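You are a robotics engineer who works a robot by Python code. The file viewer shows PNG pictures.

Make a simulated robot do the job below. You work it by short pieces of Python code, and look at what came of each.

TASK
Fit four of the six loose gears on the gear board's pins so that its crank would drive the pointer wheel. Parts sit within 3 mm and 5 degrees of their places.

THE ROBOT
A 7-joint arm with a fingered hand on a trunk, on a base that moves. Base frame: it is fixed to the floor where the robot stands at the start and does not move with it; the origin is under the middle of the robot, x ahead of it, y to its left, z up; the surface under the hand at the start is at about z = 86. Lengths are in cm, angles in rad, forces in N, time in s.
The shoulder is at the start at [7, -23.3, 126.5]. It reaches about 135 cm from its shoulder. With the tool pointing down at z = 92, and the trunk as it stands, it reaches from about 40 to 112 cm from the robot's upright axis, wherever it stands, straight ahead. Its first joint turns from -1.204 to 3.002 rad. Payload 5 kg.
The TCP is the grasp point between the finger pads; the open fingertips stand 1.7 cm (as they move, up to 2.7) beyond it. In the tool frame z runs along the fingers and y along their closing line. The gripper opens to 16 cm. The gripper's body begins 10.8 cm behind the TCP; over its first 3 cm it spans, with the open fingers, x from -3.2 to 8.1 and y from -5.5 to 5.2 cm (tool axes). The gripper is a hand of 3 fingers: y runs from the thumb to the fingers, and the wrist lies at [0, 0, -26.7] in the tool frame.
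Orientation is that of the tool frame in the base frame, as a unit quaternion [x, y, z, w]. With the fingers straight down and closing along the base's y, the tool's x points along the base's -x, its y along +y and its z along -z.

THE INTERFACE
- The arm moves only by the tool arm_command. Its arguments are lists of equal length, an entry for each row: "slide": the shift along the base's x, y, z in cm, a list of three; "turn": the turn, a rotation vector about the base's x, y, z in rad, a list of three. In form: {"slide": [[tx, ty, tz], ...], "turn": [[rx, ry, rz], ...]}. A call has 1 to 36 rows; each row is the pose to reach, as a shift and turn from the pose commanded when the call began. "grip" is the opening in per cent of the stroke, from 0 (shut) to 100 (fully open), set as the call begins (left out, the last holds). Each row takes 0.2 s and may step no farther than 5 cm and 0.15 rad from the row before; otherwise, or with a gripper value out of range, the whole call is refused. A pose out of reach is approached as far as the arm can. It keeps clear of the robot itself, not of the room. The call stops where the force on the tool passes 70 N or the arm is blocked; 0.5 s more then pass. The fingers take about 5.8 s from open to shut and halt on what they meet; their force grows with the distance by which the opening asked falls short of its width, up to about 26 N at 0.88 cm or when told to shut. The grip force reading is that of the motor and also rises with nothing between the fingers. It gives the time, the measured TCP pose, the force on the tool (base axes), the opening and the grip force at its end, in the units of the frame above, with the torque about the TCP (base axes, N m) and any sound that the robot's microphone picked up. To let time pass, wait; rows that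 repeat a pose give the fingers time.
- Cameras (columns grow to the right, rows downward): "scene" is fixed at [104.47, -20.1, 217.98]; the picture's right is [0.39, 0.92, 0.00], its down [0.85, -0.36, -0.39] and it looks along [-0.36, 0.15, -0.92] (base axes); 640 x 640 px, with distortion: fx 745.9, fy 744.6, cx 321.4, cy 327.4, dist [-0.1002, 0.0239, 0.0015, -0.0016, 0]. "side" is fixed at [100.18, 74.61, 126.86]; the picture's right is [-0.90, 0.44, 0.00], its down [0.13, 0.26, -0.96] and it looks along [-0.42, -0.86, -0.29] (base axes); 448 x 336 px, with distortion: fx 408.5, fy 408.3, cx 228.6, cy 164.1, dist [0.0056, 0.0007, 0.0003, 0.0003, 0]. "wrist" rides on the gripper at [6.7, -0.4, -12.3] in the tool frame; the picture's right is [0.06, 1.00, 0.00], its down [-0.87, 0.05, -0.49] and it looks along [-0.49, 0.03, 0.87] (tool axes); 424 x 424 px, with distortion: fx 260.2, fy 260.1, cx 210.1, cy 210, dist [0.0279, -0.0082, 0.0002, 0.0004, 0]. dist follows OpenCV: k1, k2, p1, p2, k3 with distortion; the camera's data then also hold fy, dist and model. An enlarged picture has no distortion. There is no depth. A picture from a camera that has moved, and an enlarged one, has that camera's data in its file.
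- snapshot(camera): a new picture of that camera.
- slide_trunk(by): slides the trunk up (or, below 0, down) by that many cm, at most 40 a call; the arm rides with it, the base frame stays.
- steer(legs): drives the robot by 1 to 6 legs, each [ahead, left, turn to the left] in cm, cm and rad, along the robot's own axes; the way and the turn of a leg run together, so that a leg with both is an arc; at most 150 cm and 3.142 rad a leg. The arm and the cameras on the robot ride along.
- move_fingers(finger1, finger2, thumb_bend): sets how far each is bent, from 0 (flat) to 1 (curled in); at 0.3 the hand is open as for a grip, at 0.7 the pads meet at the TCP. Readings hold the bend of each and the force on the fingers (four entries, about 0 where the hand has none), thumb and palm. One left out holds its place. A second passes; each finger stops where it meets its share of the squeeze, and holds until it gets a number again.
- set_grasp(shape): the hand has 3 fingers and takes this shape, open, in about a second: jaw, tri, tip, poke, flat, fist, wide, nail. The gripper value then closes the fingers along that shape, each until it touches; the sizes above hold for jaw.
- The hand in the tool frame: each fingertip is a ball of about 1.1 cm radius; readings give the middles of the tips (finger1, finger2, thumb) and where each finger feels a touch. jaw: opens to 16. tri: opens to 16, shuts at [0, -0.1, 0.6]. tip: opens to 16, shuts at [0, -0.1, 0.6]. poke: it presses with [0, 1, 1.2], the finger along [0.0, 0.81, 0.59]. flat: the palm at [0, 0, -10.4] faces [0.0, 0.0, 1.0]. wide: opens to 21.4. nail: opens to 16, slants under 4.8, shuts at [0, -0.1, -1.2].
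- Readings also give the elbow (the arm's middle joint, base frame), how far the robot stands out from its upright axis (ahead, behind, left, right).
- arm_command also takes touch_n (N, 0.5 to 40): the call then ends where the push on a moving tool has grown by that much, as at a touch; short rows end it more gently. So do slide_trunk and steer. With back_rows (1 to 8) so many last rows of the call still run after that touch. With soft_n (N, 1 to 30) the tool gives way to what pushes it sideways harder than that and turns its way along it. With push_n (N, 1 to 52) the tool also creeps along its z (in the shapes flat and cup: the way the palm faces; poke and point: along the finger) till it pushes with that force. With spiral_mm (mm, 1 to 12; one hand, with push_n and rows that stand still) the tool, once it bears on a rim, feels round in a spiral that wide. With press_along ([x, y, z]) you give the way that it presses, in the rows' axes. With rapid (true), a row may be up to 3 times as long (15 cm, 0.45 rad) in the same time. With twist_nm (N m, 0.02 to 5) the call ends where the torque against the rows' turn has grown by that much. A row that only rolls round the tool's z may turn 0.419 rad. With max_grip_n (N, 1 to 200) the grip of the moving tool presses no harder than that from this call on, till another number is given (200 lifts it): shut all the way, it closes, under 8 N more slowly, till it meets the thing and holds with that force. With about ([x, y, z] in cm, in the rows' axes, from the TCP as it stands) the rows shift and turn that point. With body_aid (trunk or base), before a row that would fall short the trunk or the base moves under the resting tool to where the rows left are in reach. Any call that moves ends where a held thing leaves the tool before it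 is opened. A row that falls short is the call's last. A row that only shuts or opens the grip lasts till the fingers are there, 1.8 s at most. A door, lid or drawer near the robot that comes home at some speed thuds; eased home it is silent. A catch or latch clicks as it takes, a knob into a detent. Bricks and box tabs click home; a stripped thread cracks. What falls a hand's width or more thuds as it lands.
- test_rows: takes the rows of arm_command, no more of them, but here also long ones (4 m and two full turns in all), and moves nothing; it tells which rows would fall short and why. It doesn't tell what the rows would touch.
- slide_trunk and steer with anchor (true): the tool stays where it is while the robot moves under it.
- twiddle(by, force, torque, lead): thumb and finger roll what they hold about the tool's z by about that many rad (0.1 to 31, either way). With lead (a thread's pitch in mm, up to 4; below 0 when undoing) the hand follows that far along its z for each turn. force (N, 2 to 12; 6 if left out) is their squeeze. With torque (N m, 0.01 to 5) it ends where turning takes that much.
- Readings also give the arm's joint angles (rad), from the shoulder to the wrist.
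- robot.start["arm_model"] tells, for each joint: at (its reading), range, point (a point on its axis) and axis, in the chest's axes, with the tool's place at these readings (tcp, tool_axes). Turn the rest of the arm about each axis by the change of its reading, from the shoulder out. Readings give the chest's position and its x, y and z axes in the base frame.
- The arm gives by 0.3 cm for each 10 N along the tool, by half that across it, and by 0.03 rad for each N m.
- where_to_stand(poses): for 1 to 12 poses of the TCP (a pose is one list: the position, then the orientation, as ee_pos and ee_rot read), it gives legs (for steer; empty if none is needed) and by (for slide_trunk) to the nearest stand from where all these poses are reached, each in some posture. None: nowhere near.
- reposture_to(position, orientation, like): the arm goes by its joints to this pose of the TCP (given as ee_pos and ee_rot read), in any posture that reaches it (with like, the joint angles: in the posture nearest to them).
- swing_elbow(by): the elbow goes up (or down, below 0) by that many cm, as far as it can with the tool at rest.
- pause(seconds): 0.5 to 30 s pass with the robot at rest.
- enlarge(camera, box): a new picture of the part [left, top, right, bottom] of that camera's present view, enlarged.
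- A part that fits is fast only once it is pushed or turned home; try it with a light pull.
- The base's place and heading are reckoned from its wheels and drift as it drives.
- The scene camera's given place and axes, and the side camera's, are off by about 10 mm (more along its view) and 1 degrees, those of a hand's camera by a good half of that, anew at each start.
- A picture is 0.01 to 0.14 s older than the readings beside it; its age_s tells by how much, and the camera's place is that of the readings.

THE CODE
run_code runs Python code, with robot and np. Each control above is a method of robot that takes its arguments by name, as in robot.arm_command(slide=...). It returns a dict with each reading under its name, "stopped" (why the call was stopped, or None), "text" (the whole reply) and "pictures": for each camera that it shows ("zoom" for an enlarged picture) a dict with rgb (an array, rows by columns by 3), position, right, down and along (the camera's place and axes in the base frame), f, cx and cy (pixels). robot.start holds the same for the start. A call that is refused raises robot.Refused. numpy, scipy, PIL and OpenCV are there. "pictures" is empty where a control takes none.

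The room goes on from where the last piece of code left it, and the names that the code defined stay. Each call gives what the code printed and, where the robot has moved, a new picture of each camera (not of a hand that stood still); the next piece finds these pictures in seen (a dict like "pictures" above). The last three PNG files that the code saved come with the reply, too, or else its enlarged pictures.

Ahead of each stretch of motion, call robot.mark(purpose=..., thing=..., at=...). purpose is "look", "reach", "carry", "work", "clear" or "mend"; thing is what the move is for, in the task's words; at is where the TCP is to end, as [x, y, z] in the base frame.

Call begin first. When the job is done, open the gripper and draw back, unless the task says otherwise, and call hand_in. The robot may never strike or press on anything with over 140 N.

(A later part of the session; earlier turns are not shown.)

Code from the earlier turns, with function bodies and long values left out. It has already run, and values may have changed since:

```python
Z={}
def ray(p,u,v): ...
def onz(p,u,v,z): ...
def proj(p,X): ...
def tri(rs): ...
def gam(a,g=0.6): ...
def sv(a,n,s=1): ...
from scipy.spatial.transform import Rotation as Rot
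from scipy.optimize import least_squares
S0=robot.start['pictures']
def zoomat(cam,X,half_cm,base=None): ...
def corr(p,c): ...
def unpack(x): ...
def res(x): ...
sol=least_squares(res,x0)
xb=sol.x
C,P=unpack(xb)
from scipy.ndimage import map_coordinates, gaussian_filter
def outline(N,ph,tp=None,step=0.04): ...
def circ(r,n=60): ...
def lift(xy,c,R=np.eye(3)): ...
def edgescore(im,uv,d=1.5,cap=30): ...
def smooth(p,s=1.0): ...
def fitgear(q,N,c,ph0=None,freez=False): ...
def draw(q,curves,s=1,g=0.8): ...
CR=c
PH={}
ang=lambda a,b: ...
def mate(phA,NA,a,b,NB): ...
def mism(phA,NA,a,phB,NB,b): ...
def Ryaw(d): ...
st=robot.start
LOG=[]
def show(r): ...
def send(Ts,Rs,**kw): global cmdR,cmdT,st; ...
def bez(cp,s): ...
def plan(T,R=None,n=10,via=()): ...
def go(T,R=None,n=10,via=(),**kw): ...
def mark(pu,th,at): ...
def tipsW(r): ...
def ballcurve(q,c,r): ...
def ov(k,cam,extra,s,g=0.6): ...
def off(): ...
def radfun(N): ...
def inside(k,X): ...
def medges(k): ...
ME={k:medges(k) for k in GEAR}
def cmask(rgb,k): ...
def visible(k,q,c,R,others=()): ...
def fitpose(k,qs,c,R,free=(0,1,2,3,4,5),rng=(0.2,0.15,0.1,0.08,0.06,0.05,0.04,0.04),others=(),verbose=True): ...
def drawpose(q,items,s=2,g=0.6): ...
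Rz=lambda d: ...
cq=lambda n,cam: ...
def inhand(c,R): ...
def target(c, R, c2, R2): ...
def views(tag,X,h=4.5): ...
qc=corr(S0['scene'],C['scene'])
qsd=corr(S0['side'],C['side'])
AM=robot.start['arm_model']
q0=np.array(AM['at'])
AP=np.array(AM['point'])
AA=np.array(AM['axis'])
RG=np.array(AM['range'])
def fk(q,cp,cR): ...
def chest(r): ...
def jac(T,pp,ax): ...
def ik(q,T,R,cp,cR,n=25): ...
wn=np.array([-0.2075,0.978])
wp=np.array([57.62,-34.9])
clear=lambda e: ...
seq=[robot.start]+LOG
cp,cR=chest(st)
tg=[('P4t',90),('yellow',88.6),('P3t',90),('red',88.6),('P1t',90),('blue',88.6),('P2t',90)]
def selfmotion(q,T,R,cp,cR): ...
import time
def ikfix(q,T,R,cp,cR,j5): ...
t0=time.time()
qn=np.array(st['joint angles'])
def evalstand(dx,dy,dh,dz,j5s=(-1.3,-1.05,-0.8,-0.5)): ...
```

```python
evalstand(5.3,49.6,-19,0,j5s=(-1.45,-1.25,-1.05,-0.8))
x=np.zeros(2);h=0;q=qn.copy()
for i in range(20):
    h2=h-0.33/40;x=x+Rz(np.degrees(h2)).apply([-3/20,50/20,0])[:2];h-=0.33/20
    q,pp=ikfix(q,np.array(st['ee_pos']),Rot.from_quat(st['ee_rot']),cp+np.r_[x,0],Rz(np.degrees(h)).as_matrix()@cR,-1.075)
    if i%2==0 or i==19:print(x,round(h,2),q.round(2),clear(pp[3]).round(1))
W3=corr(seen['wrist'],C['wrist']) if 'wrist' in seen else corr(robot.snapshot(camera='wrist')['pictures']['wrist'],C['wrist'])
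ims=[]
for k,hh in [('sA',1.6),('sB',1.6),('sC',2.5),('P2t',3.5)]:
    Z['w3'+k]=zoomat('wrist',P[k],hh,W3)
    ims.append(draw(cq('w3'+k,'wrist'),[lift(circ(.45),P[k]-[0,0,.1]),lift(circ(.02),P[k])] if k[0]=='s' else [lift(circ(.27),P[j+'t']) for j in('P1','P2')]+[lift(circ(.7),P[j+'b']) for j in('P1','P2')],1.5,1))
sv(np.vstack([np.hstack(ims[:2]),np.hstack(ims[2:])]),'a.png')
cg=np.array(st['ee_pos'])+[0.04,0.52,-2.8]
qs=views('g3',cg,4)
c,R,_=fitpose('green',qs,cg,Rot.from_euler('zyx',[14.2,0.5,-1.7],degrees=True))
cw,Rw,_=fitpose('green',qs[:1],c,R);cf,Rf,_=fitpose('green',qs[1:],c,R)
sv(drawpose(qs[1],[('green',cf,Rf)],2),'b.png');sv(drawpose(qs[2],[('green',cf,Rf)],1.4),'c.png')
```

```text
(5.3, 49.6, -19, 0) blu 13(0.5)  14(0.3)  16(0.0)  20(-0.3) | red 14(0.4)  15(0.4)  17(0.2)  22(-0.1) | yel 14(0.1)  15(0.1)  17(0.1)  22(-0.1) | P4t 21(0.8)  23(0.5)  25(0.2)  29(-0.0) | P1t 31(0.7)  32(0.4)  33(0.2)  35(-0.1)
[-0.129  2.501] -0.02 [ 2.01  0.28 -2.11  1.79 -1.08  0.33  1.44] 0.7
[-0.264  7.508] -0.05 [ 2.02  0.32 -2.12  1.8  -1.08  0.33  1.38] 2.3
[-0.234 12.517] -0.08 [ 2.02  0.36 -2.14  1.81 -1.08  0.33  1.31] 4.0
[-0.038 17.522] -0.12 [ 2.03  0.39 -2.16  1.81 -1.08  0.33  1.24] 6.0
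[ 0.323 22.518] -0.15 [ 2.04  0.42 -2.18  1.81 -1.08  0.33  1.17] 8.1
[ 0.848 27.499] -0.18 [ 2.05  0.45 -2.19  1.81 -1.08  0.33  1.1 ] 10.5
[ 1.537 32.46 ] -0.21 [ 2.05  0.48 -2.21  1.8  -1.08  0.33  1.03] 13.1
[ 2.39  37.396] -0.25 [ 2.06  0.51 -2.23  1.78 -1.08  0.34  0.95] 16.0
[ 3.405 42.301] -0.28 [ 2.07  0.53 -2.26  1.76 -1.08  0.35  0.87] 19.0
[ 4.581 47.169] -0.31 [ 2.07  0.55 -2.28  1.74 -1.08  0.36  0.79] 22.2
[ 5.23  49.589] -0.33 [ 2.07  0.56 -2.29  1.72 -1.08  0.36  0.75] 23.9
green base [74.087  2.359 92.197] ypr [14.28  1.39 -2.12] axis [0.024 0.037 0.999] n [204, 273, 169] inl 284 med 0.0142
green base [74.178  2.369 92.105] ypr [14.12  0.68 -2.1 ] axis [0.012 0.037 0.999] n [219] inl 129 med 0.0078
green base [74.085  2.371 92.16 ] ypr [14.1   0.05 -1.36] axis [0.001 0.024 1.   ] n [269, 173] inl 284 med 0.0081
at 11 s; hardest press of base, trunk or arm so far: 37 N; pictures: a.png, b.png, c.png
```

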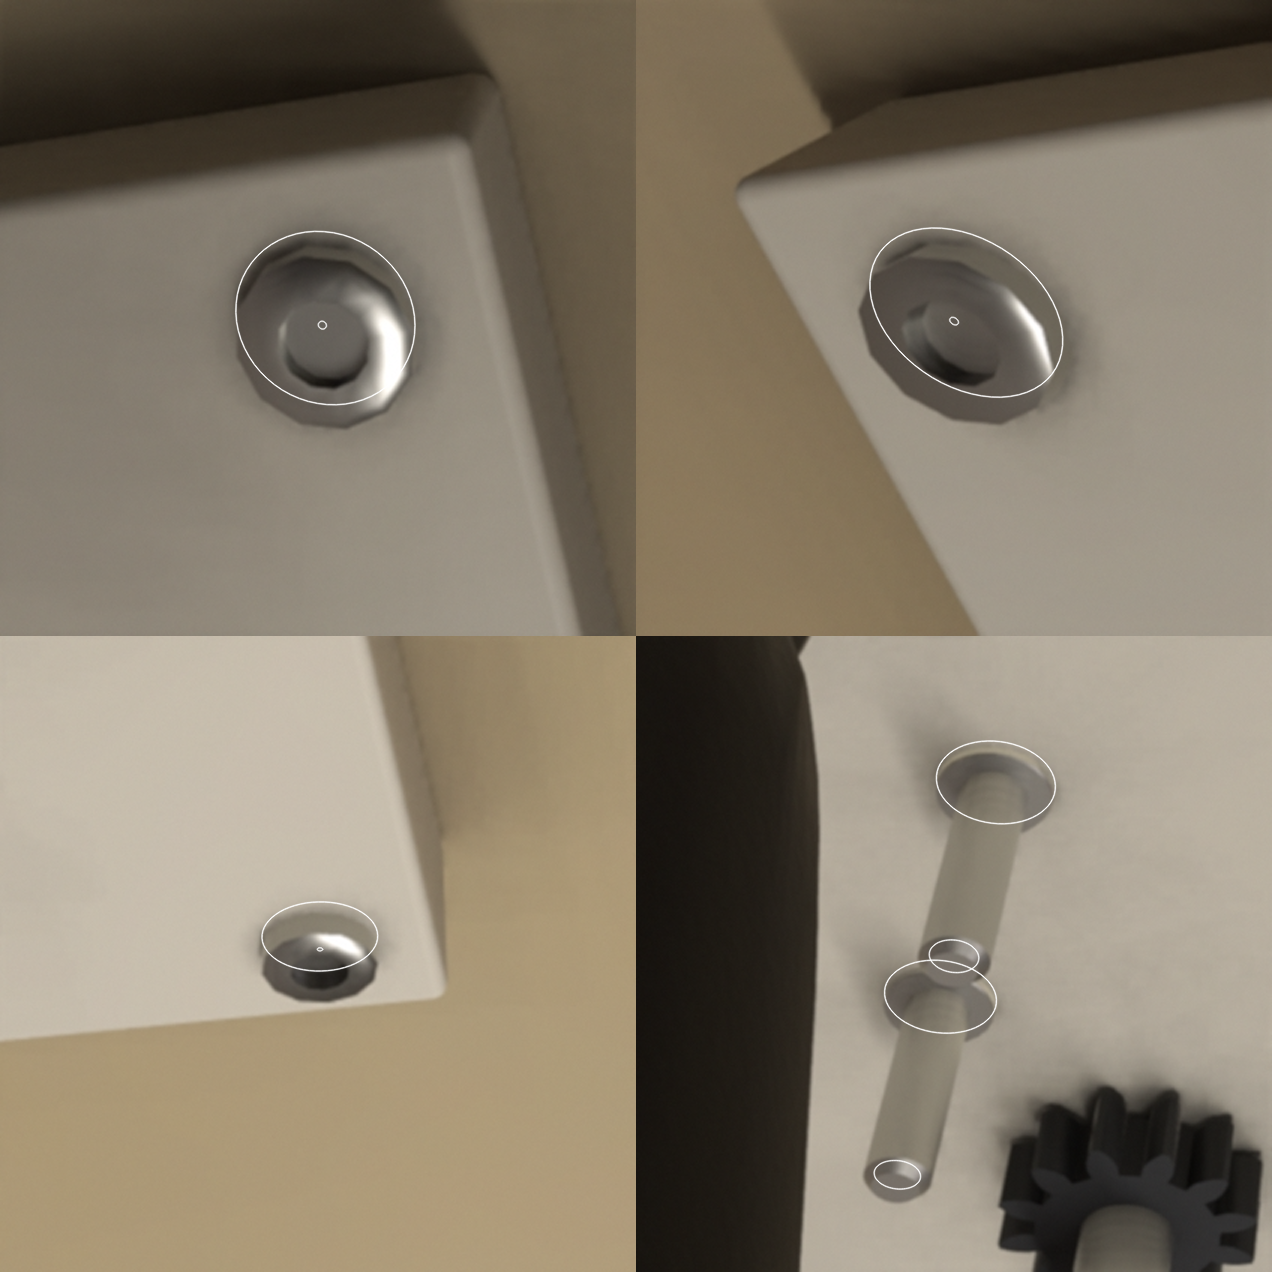

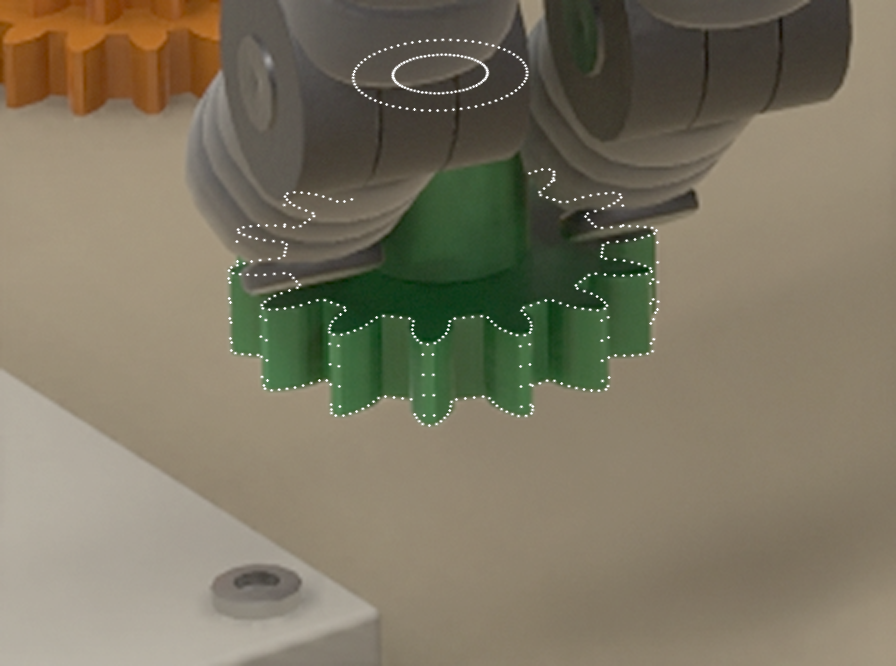

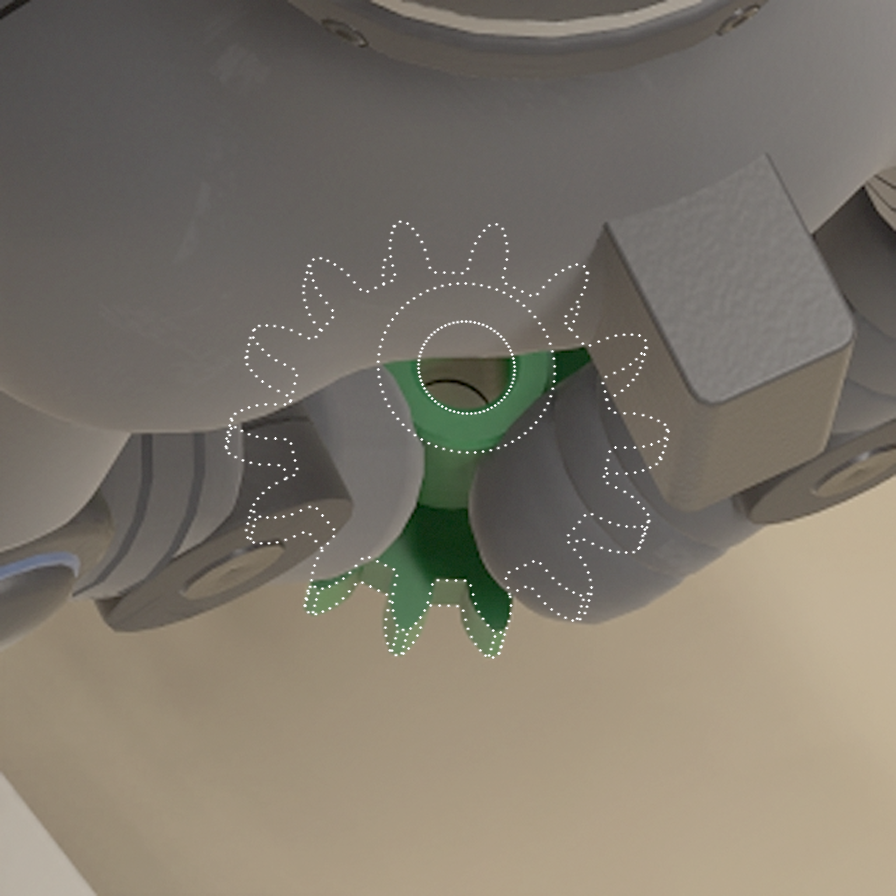

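```python
st3=st;cf3,Rf3=cf,Rf
mark('mend','green gear',st['ee_pos'])
r=robot.steer(legs=[[-3,50,-0.33]],anchor=True)
st=r;LOG.append(r);cmdT=np.array(r['ee_pos'],float);cmdR=Rot.from_quat(r['ee_rot'])
print(r['text']);print('clear',clear(r['elbow']))
```

```text
time_s: 21.5
ee_pos: [74.92, 2.44, 94.84]
ee_rot: [-0.023, 1.0, 0.006, 0.0]
ft_force: [0.0, -0.2, -0.4]
torque: [0.01, 0.03, 0.03]
gripper_width: 0.01
gripper_force: 3.0
shape: jaw
bend: [0.71, 0.71, 0.7]
finger forces: [0.0, 0.1, 0.0, 0.0, 0.1, 0.0]
fingertips: [[1.5, 0.77, 0.59], [-1.49, 0.84, 0.49], [0.0, -0.58, 0.36]]
joint angles: [2.1, 0.539, -2.323, 1.738, -1.04, 0.37, 0.777]
elbow: [38.56, -14.15, 149.56]
trunk travel left (down, up): [-65.6, 28.4]
robot x, y, heading: [4.64, 48.36, -0.303]
stands out: [86.7, 28.0, 28.0, 60.4]
chest position: [5.32, 47.86, 126.41]
chest axes: [[0.9541, -0.2995, -0.0048], [0.2995, 0.9541, 0.0037], [0.0035, -0.005, 1.0]]
hardest press of base, trunk or arm so far: 37 N
stops so far: 1
clear 24.24845
at 21 s; hardest press of base, trunk or arm so far: 37 N; pictures: scene, wrist, side
```

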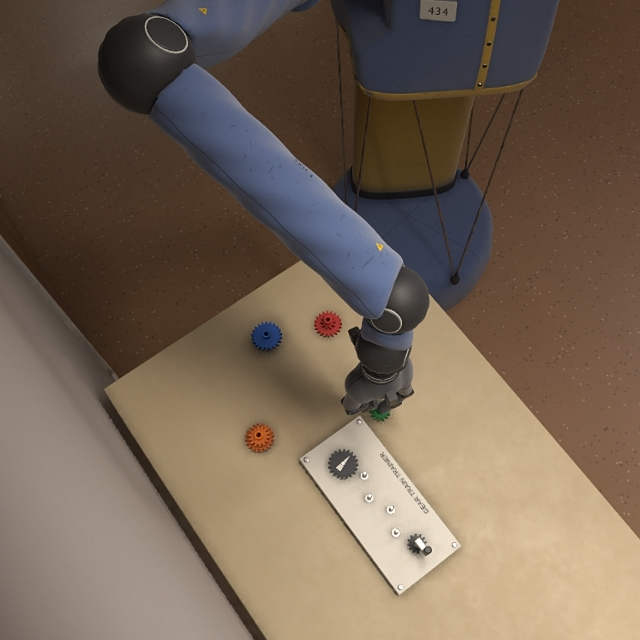

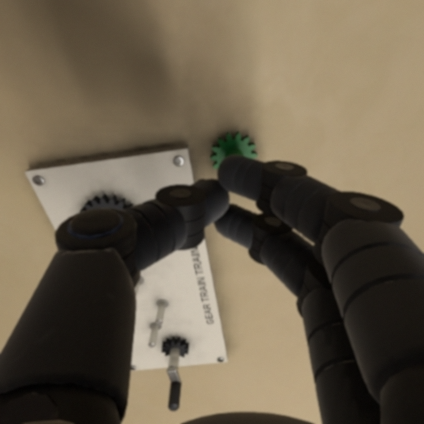

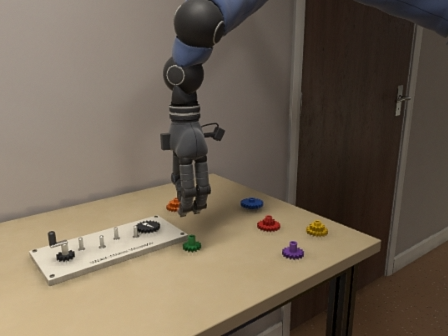

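```python
print(seen['scene']['position'],seen['side']['position'],seen['wrist']['position'])
W4=corr(seen['wrist'],C['wrist']);ims=[]
for k,(u,v),hh in [('sA',(179,160),20),('sB',(39,180),20),('sC',(222,359),20),('P2t',(158,322),30)]:
    Z['w4'+k]=robot.enlarge(camera='wrist',box=[u-hh,v-hh,u+hh,v+hh])['pictures']['zoom']
    ims.append(draw(cq('w4'+k,'wrist'),[],1.5,1))
sv(np.vstack([np.hstack(ims[:2]),np.hstack(ims[2:])]),'a.png')
cg=onz(qsd,192,247,86.2);print(cg)
qs=views('g4',cg+[0,0,1],4)
best=max((fitpose('green',qs[1:],np.r_[cg[:2],86]+d,Rz(a),free=(0,1,5),rng=(0.4,0.3,0.2,0.1,0.05),verbose=False) for a in(0,8,16) for d in([0,0,0],[0.15,0.5,0],[-.15,-.5,0])),key=lambda t:t[2])
c,R,_=fitpose('green',qs[1:],best[0],best[1])
sv(drawpose(qs[1],[('green',c,R)],2),'b.png');sv(drawpose(qs[2],[('green',c,R)],1.2),'c.png')
```

```text
[104.47 -20.1  217.98] [100.18  74.61 126.86] [ 68.29   1.49 107.21]
[73.818  1.894 86.2  ]
green base [73.797  1.808 85.953] ypr [-4.51  0.06 -0.12] axis [0.001 0.002 1.   ] n [489, 276] inl 446 med 0.0086
at 21 s; hardest press of base, trunk or arm so far: 37 N; pictures: a.png, b.png, c.png
```

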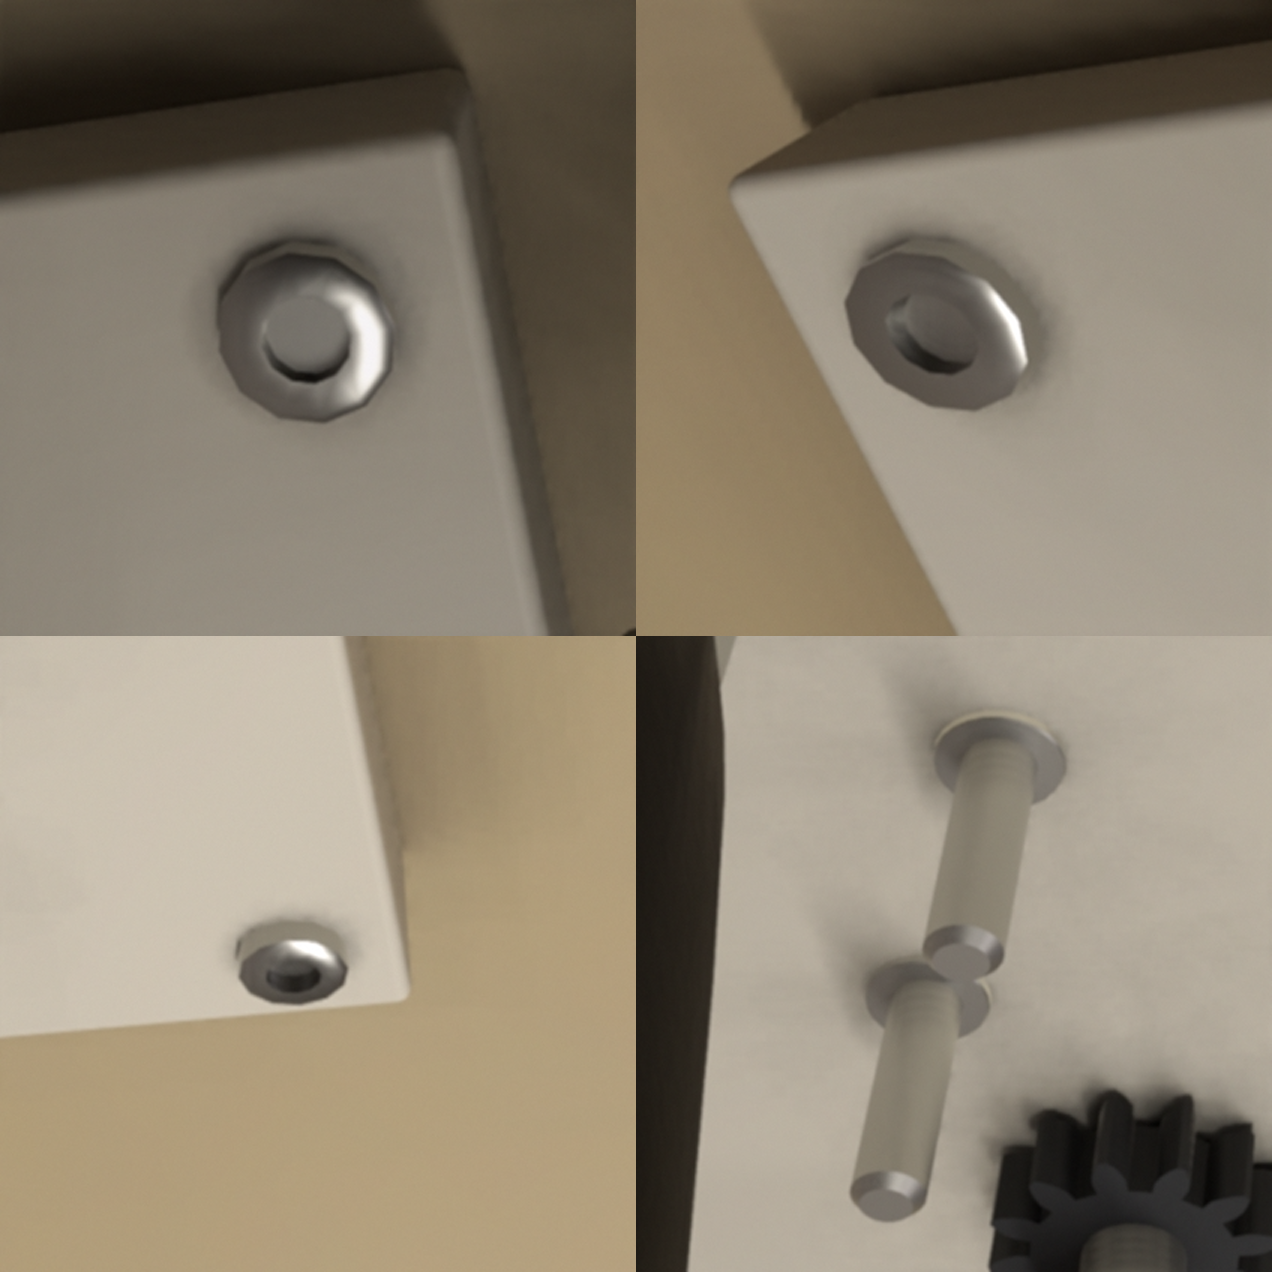

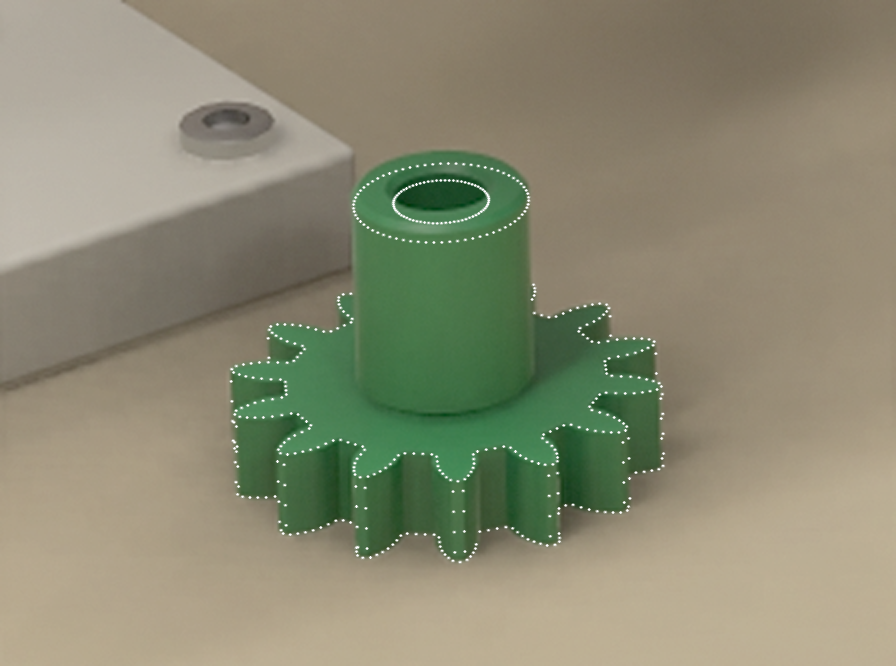

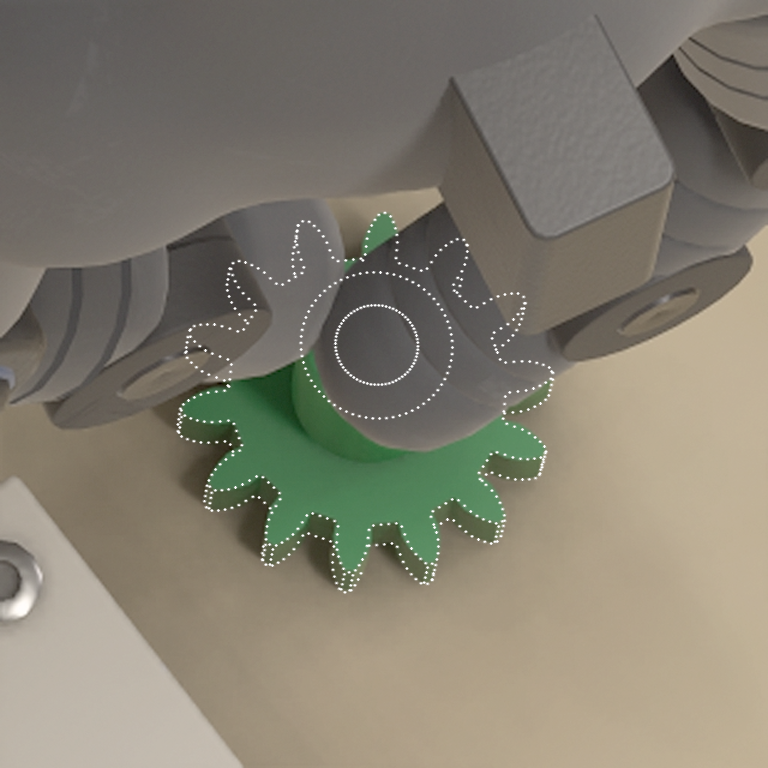

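```python
def pix0(p,u,v): return np.array([(u-p['cx'])/p['f'],(v-p['cy'])/p['f']])
print('hub in hand (cm at 14.6):',14.6*pix0(Z['g2w'],466/2,435/2),14.6*pix0(Z['g3w'],486/2,457/2))
print('tooth:',16*pix0(Z['g2w'],412/2,120/2),16*pix0(Z['g3w'],441/2,204/2))
f=lambda u,v:((u%636+.5)/1.5-.5,(v%636+.5)/1.5-.5)
OB2=[('w3',Z['w3sA'],'sA',f(326,342),.02),('w3',Z['w3sB'],'sB',f(956,340),.02),('w3',Z['w3sC'],'sC',f(320,968),.03),('w3',Z['w3P2t'],'P2t',f(953,968),.04),('w3',Z['w3P2t'],'P1t',f(897,1187),.03),('w3',Z['w3P2t'],'P2b',f(996,794),.04),
('w4',Z['w4sA'],'sA',f(306,338),.02),('w4',Z['w4sB'],'sB',f(936,331),.02),('w4',Z['w4sC'],'sC',f(293,972),.03),('w4',Z['w4P2t'],'P2t',f(961,962),.03),('w4',Z['w4P2t'],'P1t',f(887,1204),.03),('w4',Z['w4P2t'],'P2b',f(1000,762),.04),
('w1',Z['g1w'],'green',(443/2,369/2),.02),('w1',Z['g1wb'],'sC',((1562-848)/2,703/2),.04)]
tw1=tipsW(LOG[0])
OB2+=[('w1',Z['g1w'],tw1[0],(728/2,334/2),.08),('w1',Z['g1w'],tw1[1],(678/2,619/2),.08),('w1',Z['g1w'],tw1[2],(136/2,463/2),.08)]
X0=np.array([75,0,90.])
def moved(q,d,rv,about=X0):
    q=dict(q);Rr=Rot.from_rotvec(rv);q['position']=Rr.apply(q['position']-about)+about+d
    for a in('right','down','along'):q[a]=Rr.apply(q[a])
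    return q
n0=len(xb);wn_=['w1','w3','w4']
def res2(x):
    C,P=unpack(x[:n0]);r=list(res(x[:n0]));D=x[n0:n0+3];E=x[n0+3:].reshape(-1,6)
    for w,p,n,uv,sg in OB2:
        q=corr(p,C['wrist']);e=E[wn_.index(w)];q=moved(q,e[:3],e[3:],q['position'])
        if w=='w4':q=moved(q,np.r_[D[:2],0],[0,0,D[2]])
        X=P[n] if isinstance(n,str) else n
        r+=list((proj(q,X)[0]-uv)*((X-q['position'])@q['along'])/q['f']/sg)
    return np.r_[r,(E/np.array([.03]*3+[.001]*3)).ravel()]
s2=least_squares(res2,np.r_[xb,np.zeros(21)]);C2,P2=unpack(s2.x[:n0]);D=s2.x[n0:n0+3]
print(C2,D);print({k:(P2[k]-P[k]).round(2) for k in P});print(s2.fun[len(sol.fun):].round(1))
Cold,Pold=C,P;C,P=C2,P2
# refine gear dimensions
for k in ['green','yellow','red','blue']:
    qs=[cq(k,'scene'),cq(k+'_s','side')]
    full=ME[k];Pm,Tm=full;rr=np.hypot(Pm[:,0],Pm[:,1]);hor=Tm[:,2]==0
    for z in sorted(set(Pm[hor,2].round(3))):
        sel=hor&(np.abs(Pm[:,2]-z)<1e-3);ME[k]=(Pm[sel],Tm[sel])
        c,R,n=fitpose(k,qs,P[k]-[0,0,2.68 if z<2 else 2.6],Rz(PH[k]),free=(0,1,2),rng=(.1,.08,.05,.04),verbose=False);print(k,z,c+[0,0,z],n)
    ME[k]=full
```

```text
hub in hand (cm at 14.6): [ 1.192 -0.464] [ 1.209 -0.486]
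tooth: [ 0.798 -3.474] [ 0.804 -3.462]
{'scene': array([-0.02 ,  0.608, -1.055, -0.007, -0.017,  0.006]), 'side': array([ 0.642,  0.154, -0.087,  0.01 , -0.012, -0.003]), 'wrist': array([-0.513,  0.188, -0.4  ,  0.001, -0.007, -0.003])} [-0.969 -1.895 -0.019]
{'yellow': array([ 0.1 , -0.07,  0.05]), 'purple': array([ 0.06, -0.05,  0.05]), 'red': array([ 0.11, -0.03,  0.05]), 'blue': array([ 0.15, -0.02,  0.05]), 'green': array([0.05, 0.  , 0.05]), 'orange': array([0.14, 0.05, 0.05]), 'ptr': array([0.08, 0.07, 0.06]), 'P1t': array([0.05, 0.11, 0.06]), 'P1b': array([0.05, 0.11, 0.06]), 'P2t': array([0.05, 0.09, 0.06]), 'P2b': array([0.05, 0.09, 0.06]), 'P3t': array([0.06, 0.09, 0.06]), 'P3b': array([0.06, 0.09, 0.06]), 'P4t': array([0.07, 0.07, 0.06]), 'P4b': array([0.07, 0.07, 0.06]), 'sA': array([0.08, 0.04, 0.06]), 'sB': array([0.12, 0.07, 0.06]), 'sC': array([0.  , 0.1 , 0.06]), 'sD': array([0.04, 0.14, 0.06])}
[-0.2  0.   0.  -0.3  0.3  0.2  0.1 -0.  -0.1 -0.3 -0.  -0.3  0.1  0.1 -0.3  0.  -0.1  0.4  0.3 -0.5 -0.  -0.   0.   0.  -0.   0.3  0.3 -0.5 -0.6
 -0.3 -0.5  0.1  0.5  0.7  0.4  0.  -0.2  0.   0.3  0.2 -0.6 -0.  -0.4  0.2  0.6 -0.   0.  -0.   0.2 -0.  -0.2  0. ]
green 0.0 [69.298  5.752 86.013] 103
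green 0.8 [69.299  5.75  86.814] 305
green 2.55 [69.296  5.726 88.642] 84
green 2.56 [69.305  5.759 88.647] 80
yellow 0.0 [45.724  6.867 86.017] 152
yellow 0.8 [45.728  6.87  86.815] 336
yellow 1.8 [45.727  6.871 87.815] 280
yellow 2.55 [45.744  6.88  88.66 ] 89
yellow 2.56 [45.737  6.877 88.648] 74
red 0.0 [54.179 -0.163 86.017] 153
red 0.8 [54.182 -0.163 86.816] 409
red 1.8 [54.183 -0.161 87.816] 207
red 2.55 [54.196 -0.155 88.659] 97
red 2.56 [54.188 -0.157 88.645] 73
blue 0.9 [ 52.269 -11.974  86.904] 116
blue 1.8 [ 52.273 -11.974  87.817] 504
blue 2.55 [ 52.296 -11.97   88.666] 89
blue 2.56 [ 52.273 -11.965  88.644] 63
at 21 s; hardest press of base, trunk or arm so far: 37 N; pictures: none, as the robot has not moved
```

```python
for k in ['green','yellow','red','blue']:
    Pm,Tm=ME[k];Pm[Pm[:,2]>2.5,2]=2.635
Ri=Rot.from_rotvec([0,0,-D[2]]);toR=lambda X:Ri.apply(np.array(X)-X0-np.r_[D[:2],0])+X0
def cc(p,cam):
    q=corr(p,C[cam])
    if cam!='wrist':
        q['position']=toR(q['position'])
        for a in('right','down','along'):q[a]=Ri.apply(q[a])
    return q
cq=lambda n,cam:cc(Z[n],cam)
Q={k:toR(v) for k,v in P.items()}
def views(tag,X,h=4.5,box=[140,115,300,275]):
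    Z[tag+'w']=robot.enlarge(camera='wrist',box=box)['pictures']['zoom']
    qs=[cq(tag+'w','wrist')]
    for s,cam in (('s','side'),('c','scene')):
        Z[tag+s]=zoomat(cam,X,h,cc(S0[cam],cam));qs.append(cq(tag+s,cam))
    return qs
yaw=lambda R:R.as_euler('zyx',degrees=True)[0]
POSE={}
POSE['ptr']=fitpose('ptr',[cq('b1','scene'),cq('b1s','side')],np.r_[Q['ptr'][:2],87.4],Rz(9.7),free=(0,1,2,5))[:2]
POSE['crank']=fitpose('crank',[cq('b2','scene'),cq('b2s','side')],toR(CR+[.04,.11,-.75]),Rz(14.3),free=(0,1,2,5))[:2]
for k in ['yellow','red','blue']: POSE[k]=fitpose(k,[cq(k,'scene'),cq(k+'_s','side')],Q[k]-[0,0,2.68],Rz(PH[k]+1.2),free=(0,1,2,5))[:2]
c,R,_=fitpose('green',[cq('g4c','scene'),cq('g4s','side')],toR([73.86,1.83,86.01]),Rz(-3.3),free=(0,1,2,5))
fitpose('green',[cq('g4w','wrist')],c,R,free=(0,1,5))
print({k:Q[k] for k in Q if k[0]=='P'})
Rt=Rz(4)*Rot.from_euler('x',2.3,degrees=True)*Ryaw(0)
T=np.r_[c[:2],88.18]-Rt.apply([0,0.48,0.6]);print(T)
mark('mend','green gear',T)
r=go(T,Rt,n=10,via=[T+[0,0,4.5],T+[0,0,3]],grip=11,touch_n=4)
qs=views('g5',c+[0,0,1],4)
fitpose('green',qs[1:],c,R);fitpose('green',qs[:1],c,R,free=(0,1,5))
print(r['fingertips'],r['finger forces'],inhand(c+[0,0,2.17],R)[0])
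for q,n,s in zip(qs,'abc',(1.5,1.5,1)): sv(drawpose(q,[('green',c,R)],s),n+'.png')
```

```text
ptr base [81.572 -6.384 87.447] ypr [ 9.84  0.   -0.  ] axis [0. 0. 1.] n [674, 563] inl 689 med 0.0101
crank base [99.075  0.054 87.46 ] ypr [14.28  0.   -0.  ] axis [0. 0. 1.] n [364, 299] inl 380 med 0.011
yellow base [46.536  8.224 86.015] ypr [13.85  0.   -0.  ] axis [0. 0. 1.] n [994, 798] inl 1096 med 0.0093
red base [55.123  1.355 86.017] ypr [35.29  0.   -0.  ] axis [0. 0. 1.] n [987, 841] inl 1052 med 0.0089
blue base [ 53.439 -10.491  86.013] ypr [13.59  0.   -0.  ] axis [0. 0. 1.] n [731, 764] inl 853 med 0.0102
green base [74.758  3.725 86.013] ypr [-3.25  0.   -0.  ] axis [0. 0. 1.] n [274, 509] inl 466 med 0.0084
green base [74.748  3.723 86.013] ypr [-3.04  0.   -0.  ] axis [0. 0. 1.] n [308] inl 167 med 0.0087
{'P1t': array([95.979, -2.47 , 89.811]), 'P1b': array([95.979, -2.47 , 87.407]), 'P2t': array([92.049, -1.733, 89.811]), 'P2b': array([92.049, -1.733, 87.407]), 'P3t': array([88.775, -4.418, 89.811]), 'P3b': array([88.775, -4.418, 87.407]), 'P4t': array([84.854, -3.684, 89.811]), 'P4b': array([84.854, -3.684, 87.407])}
[74.793  3.223 88.76 ]
t 24.7 pos [74.76, 3.03, 88.79] ypr [4.02 0.28 1.96] F [0.0, -0.7, -0.3] M [0.0, -0.02, 0.05] w 1.7 gf 0.0 stop None
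green base [74.736  3.705 86.018] ypr [-3.7   0.12  0.01] axis [ 0.002 -0.     1.   ] n [281, 192] inl 277 med 0.0097
green base [74.695  3.637 86.013] ypr [-3.57  0.   -0.  ] axis [0. 0. 1.] n [367] inl 197 med 0.0102
[[1.5, 1.8, 0.7], [-1.5, 1.84, 0.6], [-0.04, -2.05, 0.47]] [0.0, 0.1, 0.1, 0.1, 0.1, 0.1] [-0.05   0.673  0.63 ]
at 25 s; hardest press of base, trunk or arm so far: 37 N; pictures: scene, wrist, side, a.png, b.png, c.png
```

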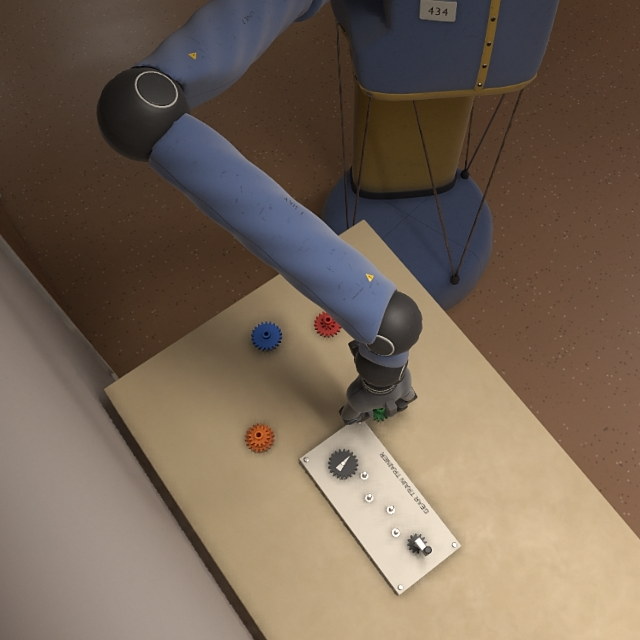

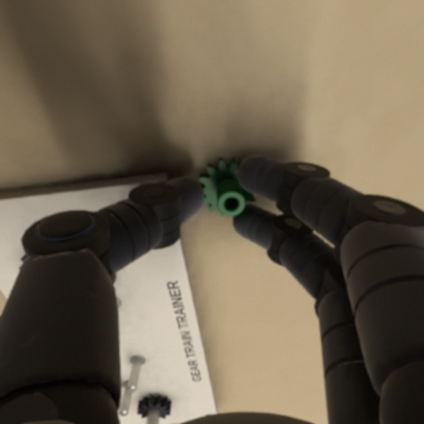

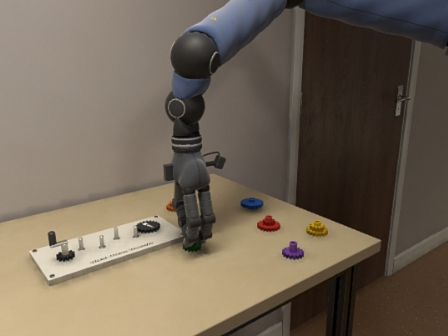

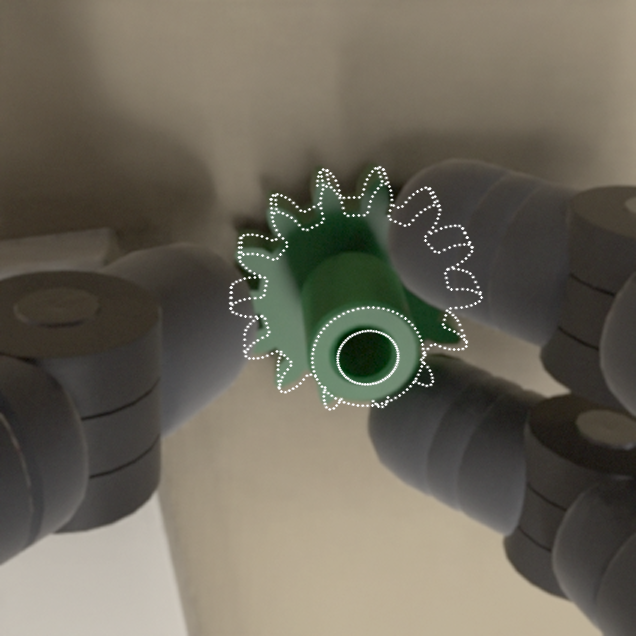

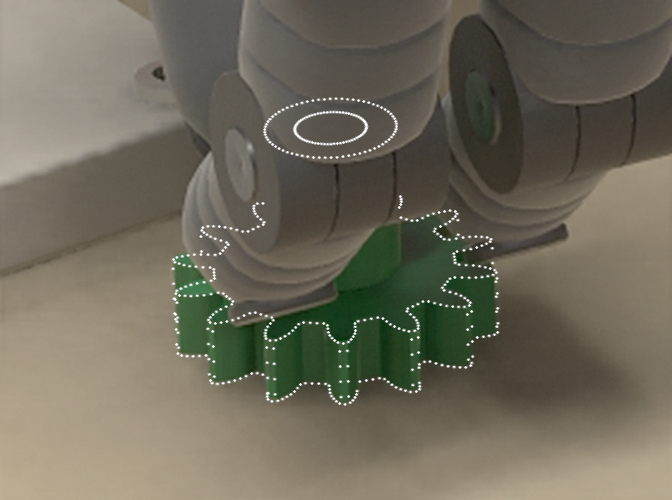

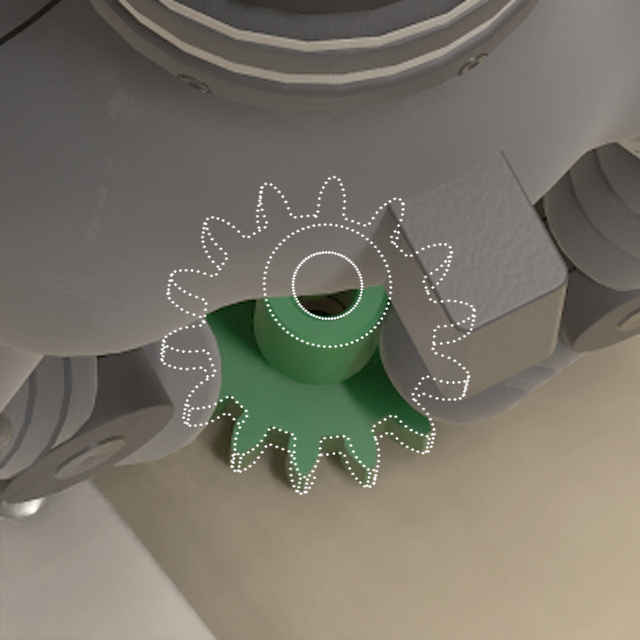

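```python
T=cmdT+[0,0.12,0]
r=send([T]*5,[cmdR]*5,grip=1,max_grip_n=6)
print(r['fingertips'],r['finger forces'],r.get('touch'))
qs=views('g6',c+[0,0,1],4)
c,R,_=fitpose('green',qs[1:],c,R);cw,Rw,_=fitpose('green',qs[:1],c,R)
print(inhand(c+[0,0,2.17],R)[0])
sv(drawpose(qs[0],[('green',cw,Rw)],1.5),'a.png');sv(drawpose(qs[1],[('green',c,R)],1.5),'b.png')
```

```text
t 26.1 pos [74.67, 3.15, 88.75] ypr [4.02 0.28 1.96] F [0.0, -0.1, 0.1] M [0.0, 0.0, 0.01] w 0.41 gf 5.8 stop None
[[1.52, 1.0, 0.54], [-1.51, 1.11, 0.61], [-0.02, -1.24, 0.44]] [2.9, 3.2, 0.1, 0.0, 4.9, 0.0] [[0.64, 0.68, 0.61], [-0.74, 0.81, 0.58], [0.04, -0.38, 0.44]]
green base [74.655  3.637 86.078] ypr [-5.85  0.38  0.46] axis [ 0.007 -0.008  1.   ] n [266, 135] inl 239 med 0.0093
green base [74.779  3.715 85.724] ypr [-6.44  0.91 -0.74] axis [0.016 0.013 1.   ] n [246] inl 142 med 0.0089
[-0.021  0.47   0.518]
at 26 s; hardest press of base, trunk or arm so far: 37 N; pictures: scene, wrist, side, a.png, b.png
```

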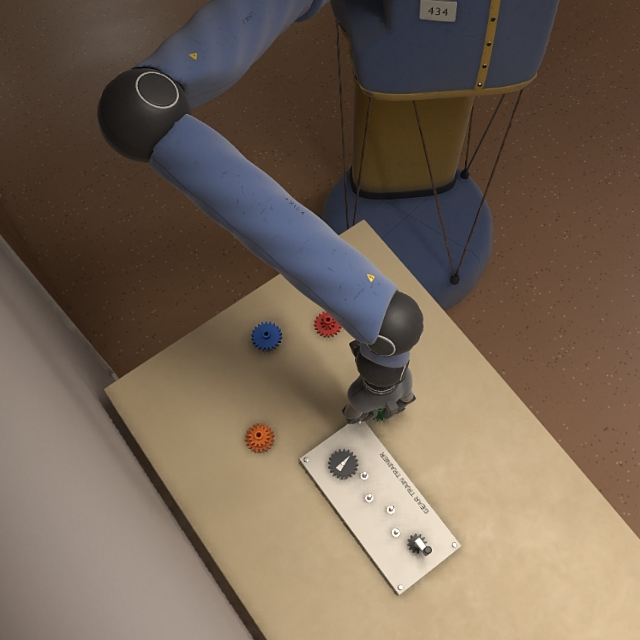

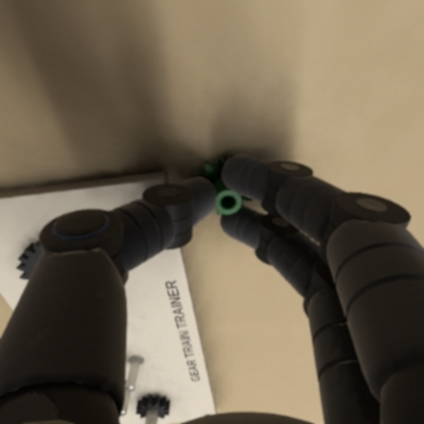

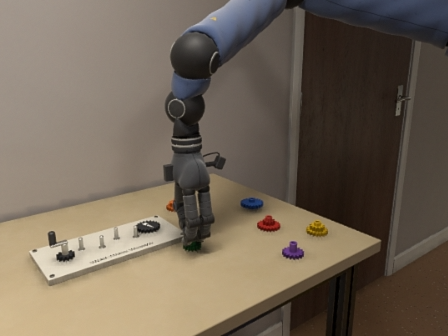

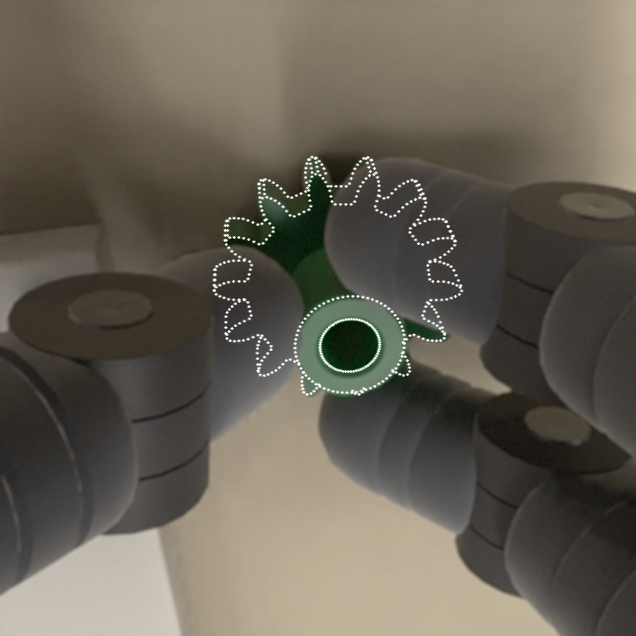

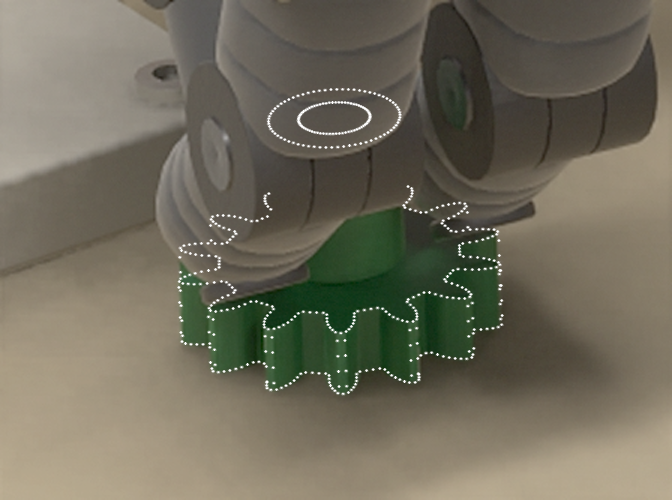

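```python
def fitcircle(q,c,r,rg=0.08):
    im=smooth(q,0.8).mean(2);c=np.array(c,float)
    for it in range(3):
        a=circ(1,72);s=np.arange(-rg,rg,0.004);pt=[]
        for d in a:
            uv=proj(q,lift(np.outer(r+s,d),c));g=np.abs(np.gradient(map_coordinates(im,[uv[:,1],uv[:,0]],order=3,mode='nearest') if False else gaussian_filter(map_coordinates(im,[uv[:,1],uv[:,0]],order=1,mode='nearest'),2)))
            pt.append(d*(r+s[np.argmax(g)]))
        pt=np.array(pt);x=least_squares(lambda x:np.linalg.norm(pt-x[:2],axis=1)-x[2],[0,0,r],loss='cauchy',f_scale=0.01).x
        c[:2]+=x[:2];r=x[2]
    return c,r
PIN={}
for k,z in [('P1','b2'),('P2','b2'),('P3','b1'),('P4','b1')]:
    a,ra=fitcircle(cq(z,'scene'),Q[k+'b'],0.68);b,rb=fitcircle(cq(z,'scene'),Q[k+'t'],0.27,0.06);print(k,a,ra,b,rb);PIN[k]=(a+b)[:2]/2
near=lambda a,p,ref:a+p*round((ref-a)/p)
gt=near(mate(yaw(POSE['ptr'][1]),20,POSE['ptr'][0],PIN['P4'],14),360/14,-6);print(gt)
R=Rz(-6.0);c[2]=86.05
T,Rt=target(c,R,np.r_[PIN['P4'],90.25],Rz(gt))
mark('carry','green gear',T-[0,0,2.85])
r=go(T,Rt,n=14,via=[cmdT+[0,0,7],T+[-1,1,2.5]])
print(r['finger forces'],r.get('touch'),'clear',clear(r['elbow']))
qs=views('g7',np.r_[PIN['P4'],89.8],4.5)
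c,R,_=fitpose('green',qs,np.r_[PIN['P4'],90.25],Rz(gt))
cw,Rw,_=fitpose('green',qs[:1],c,R,free=(0,1,3,4,5));cf,Rf,_=fitpose('green',qs[1:],c,R)
for q,n,s in zip(qs,'abc',(2,2,1.4)): sv(drawpose(q,[('green',c,R),('ptr',*POSE['ptr'])],s),n+'.png')
```

```text
P1 [95.982 -2.478 87.407] 0.6752181456313825 [95.978 -2.473 89.811] 0.2816640390388472
P2 [92.052 -1.737 87.407] 0.6755235777054607 [92.049 -1.734 89.811] 0.2813269061583594
P3 [88.77  -4.426 87.407] 0.6765129444970833 [88.771 -4.426 89.811] 0.2807145722185883
P4 [84.845 -3.69  87.407] 0.6754281269617107 [84.844 -3.686 89.811] 0.28040684617281947
-8.173987507445965
t 29.4 pos [84.85, -4.14, 92.93] ypr [1.95 0.08 2.06] F [0.1, 0.7, 0.5] M [0.0, 0.0, 0.0] w 0.34 gf 6.1 stop None
[2.8, 3.1, 0.0, 0.0, 5.0, 0.0] [[0.69, 0.74, 0.62], [-0.67, 0.78, 0.53], [0.03, -0.4, 0.46]] clear 24.102715
green base [85.011 -3.627 90.202] ypr [-6.84 -1.45 -0.21] axis [-0.025  0.004  1.   ] n [268, 316, 93] inl 320 med 0.0142
green base [84.955 -3.679 90.202] ypr [-7.63 -0.48 -1.36] axis [-0.008  0.024  1.   ] n [280] inl 116 med 0.0161
green base [84.998 -3.555 90.228] ypr [-7.93 -0.89  0.11] axis [-0.016 -0.002  1.   ] n [316, 102] inl 259 med 0.0091
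at 29 s; hardest press of base, trunk or arm so far: 37 N; pictures: scene, wrist, side, a.png, b.png, c.png
```

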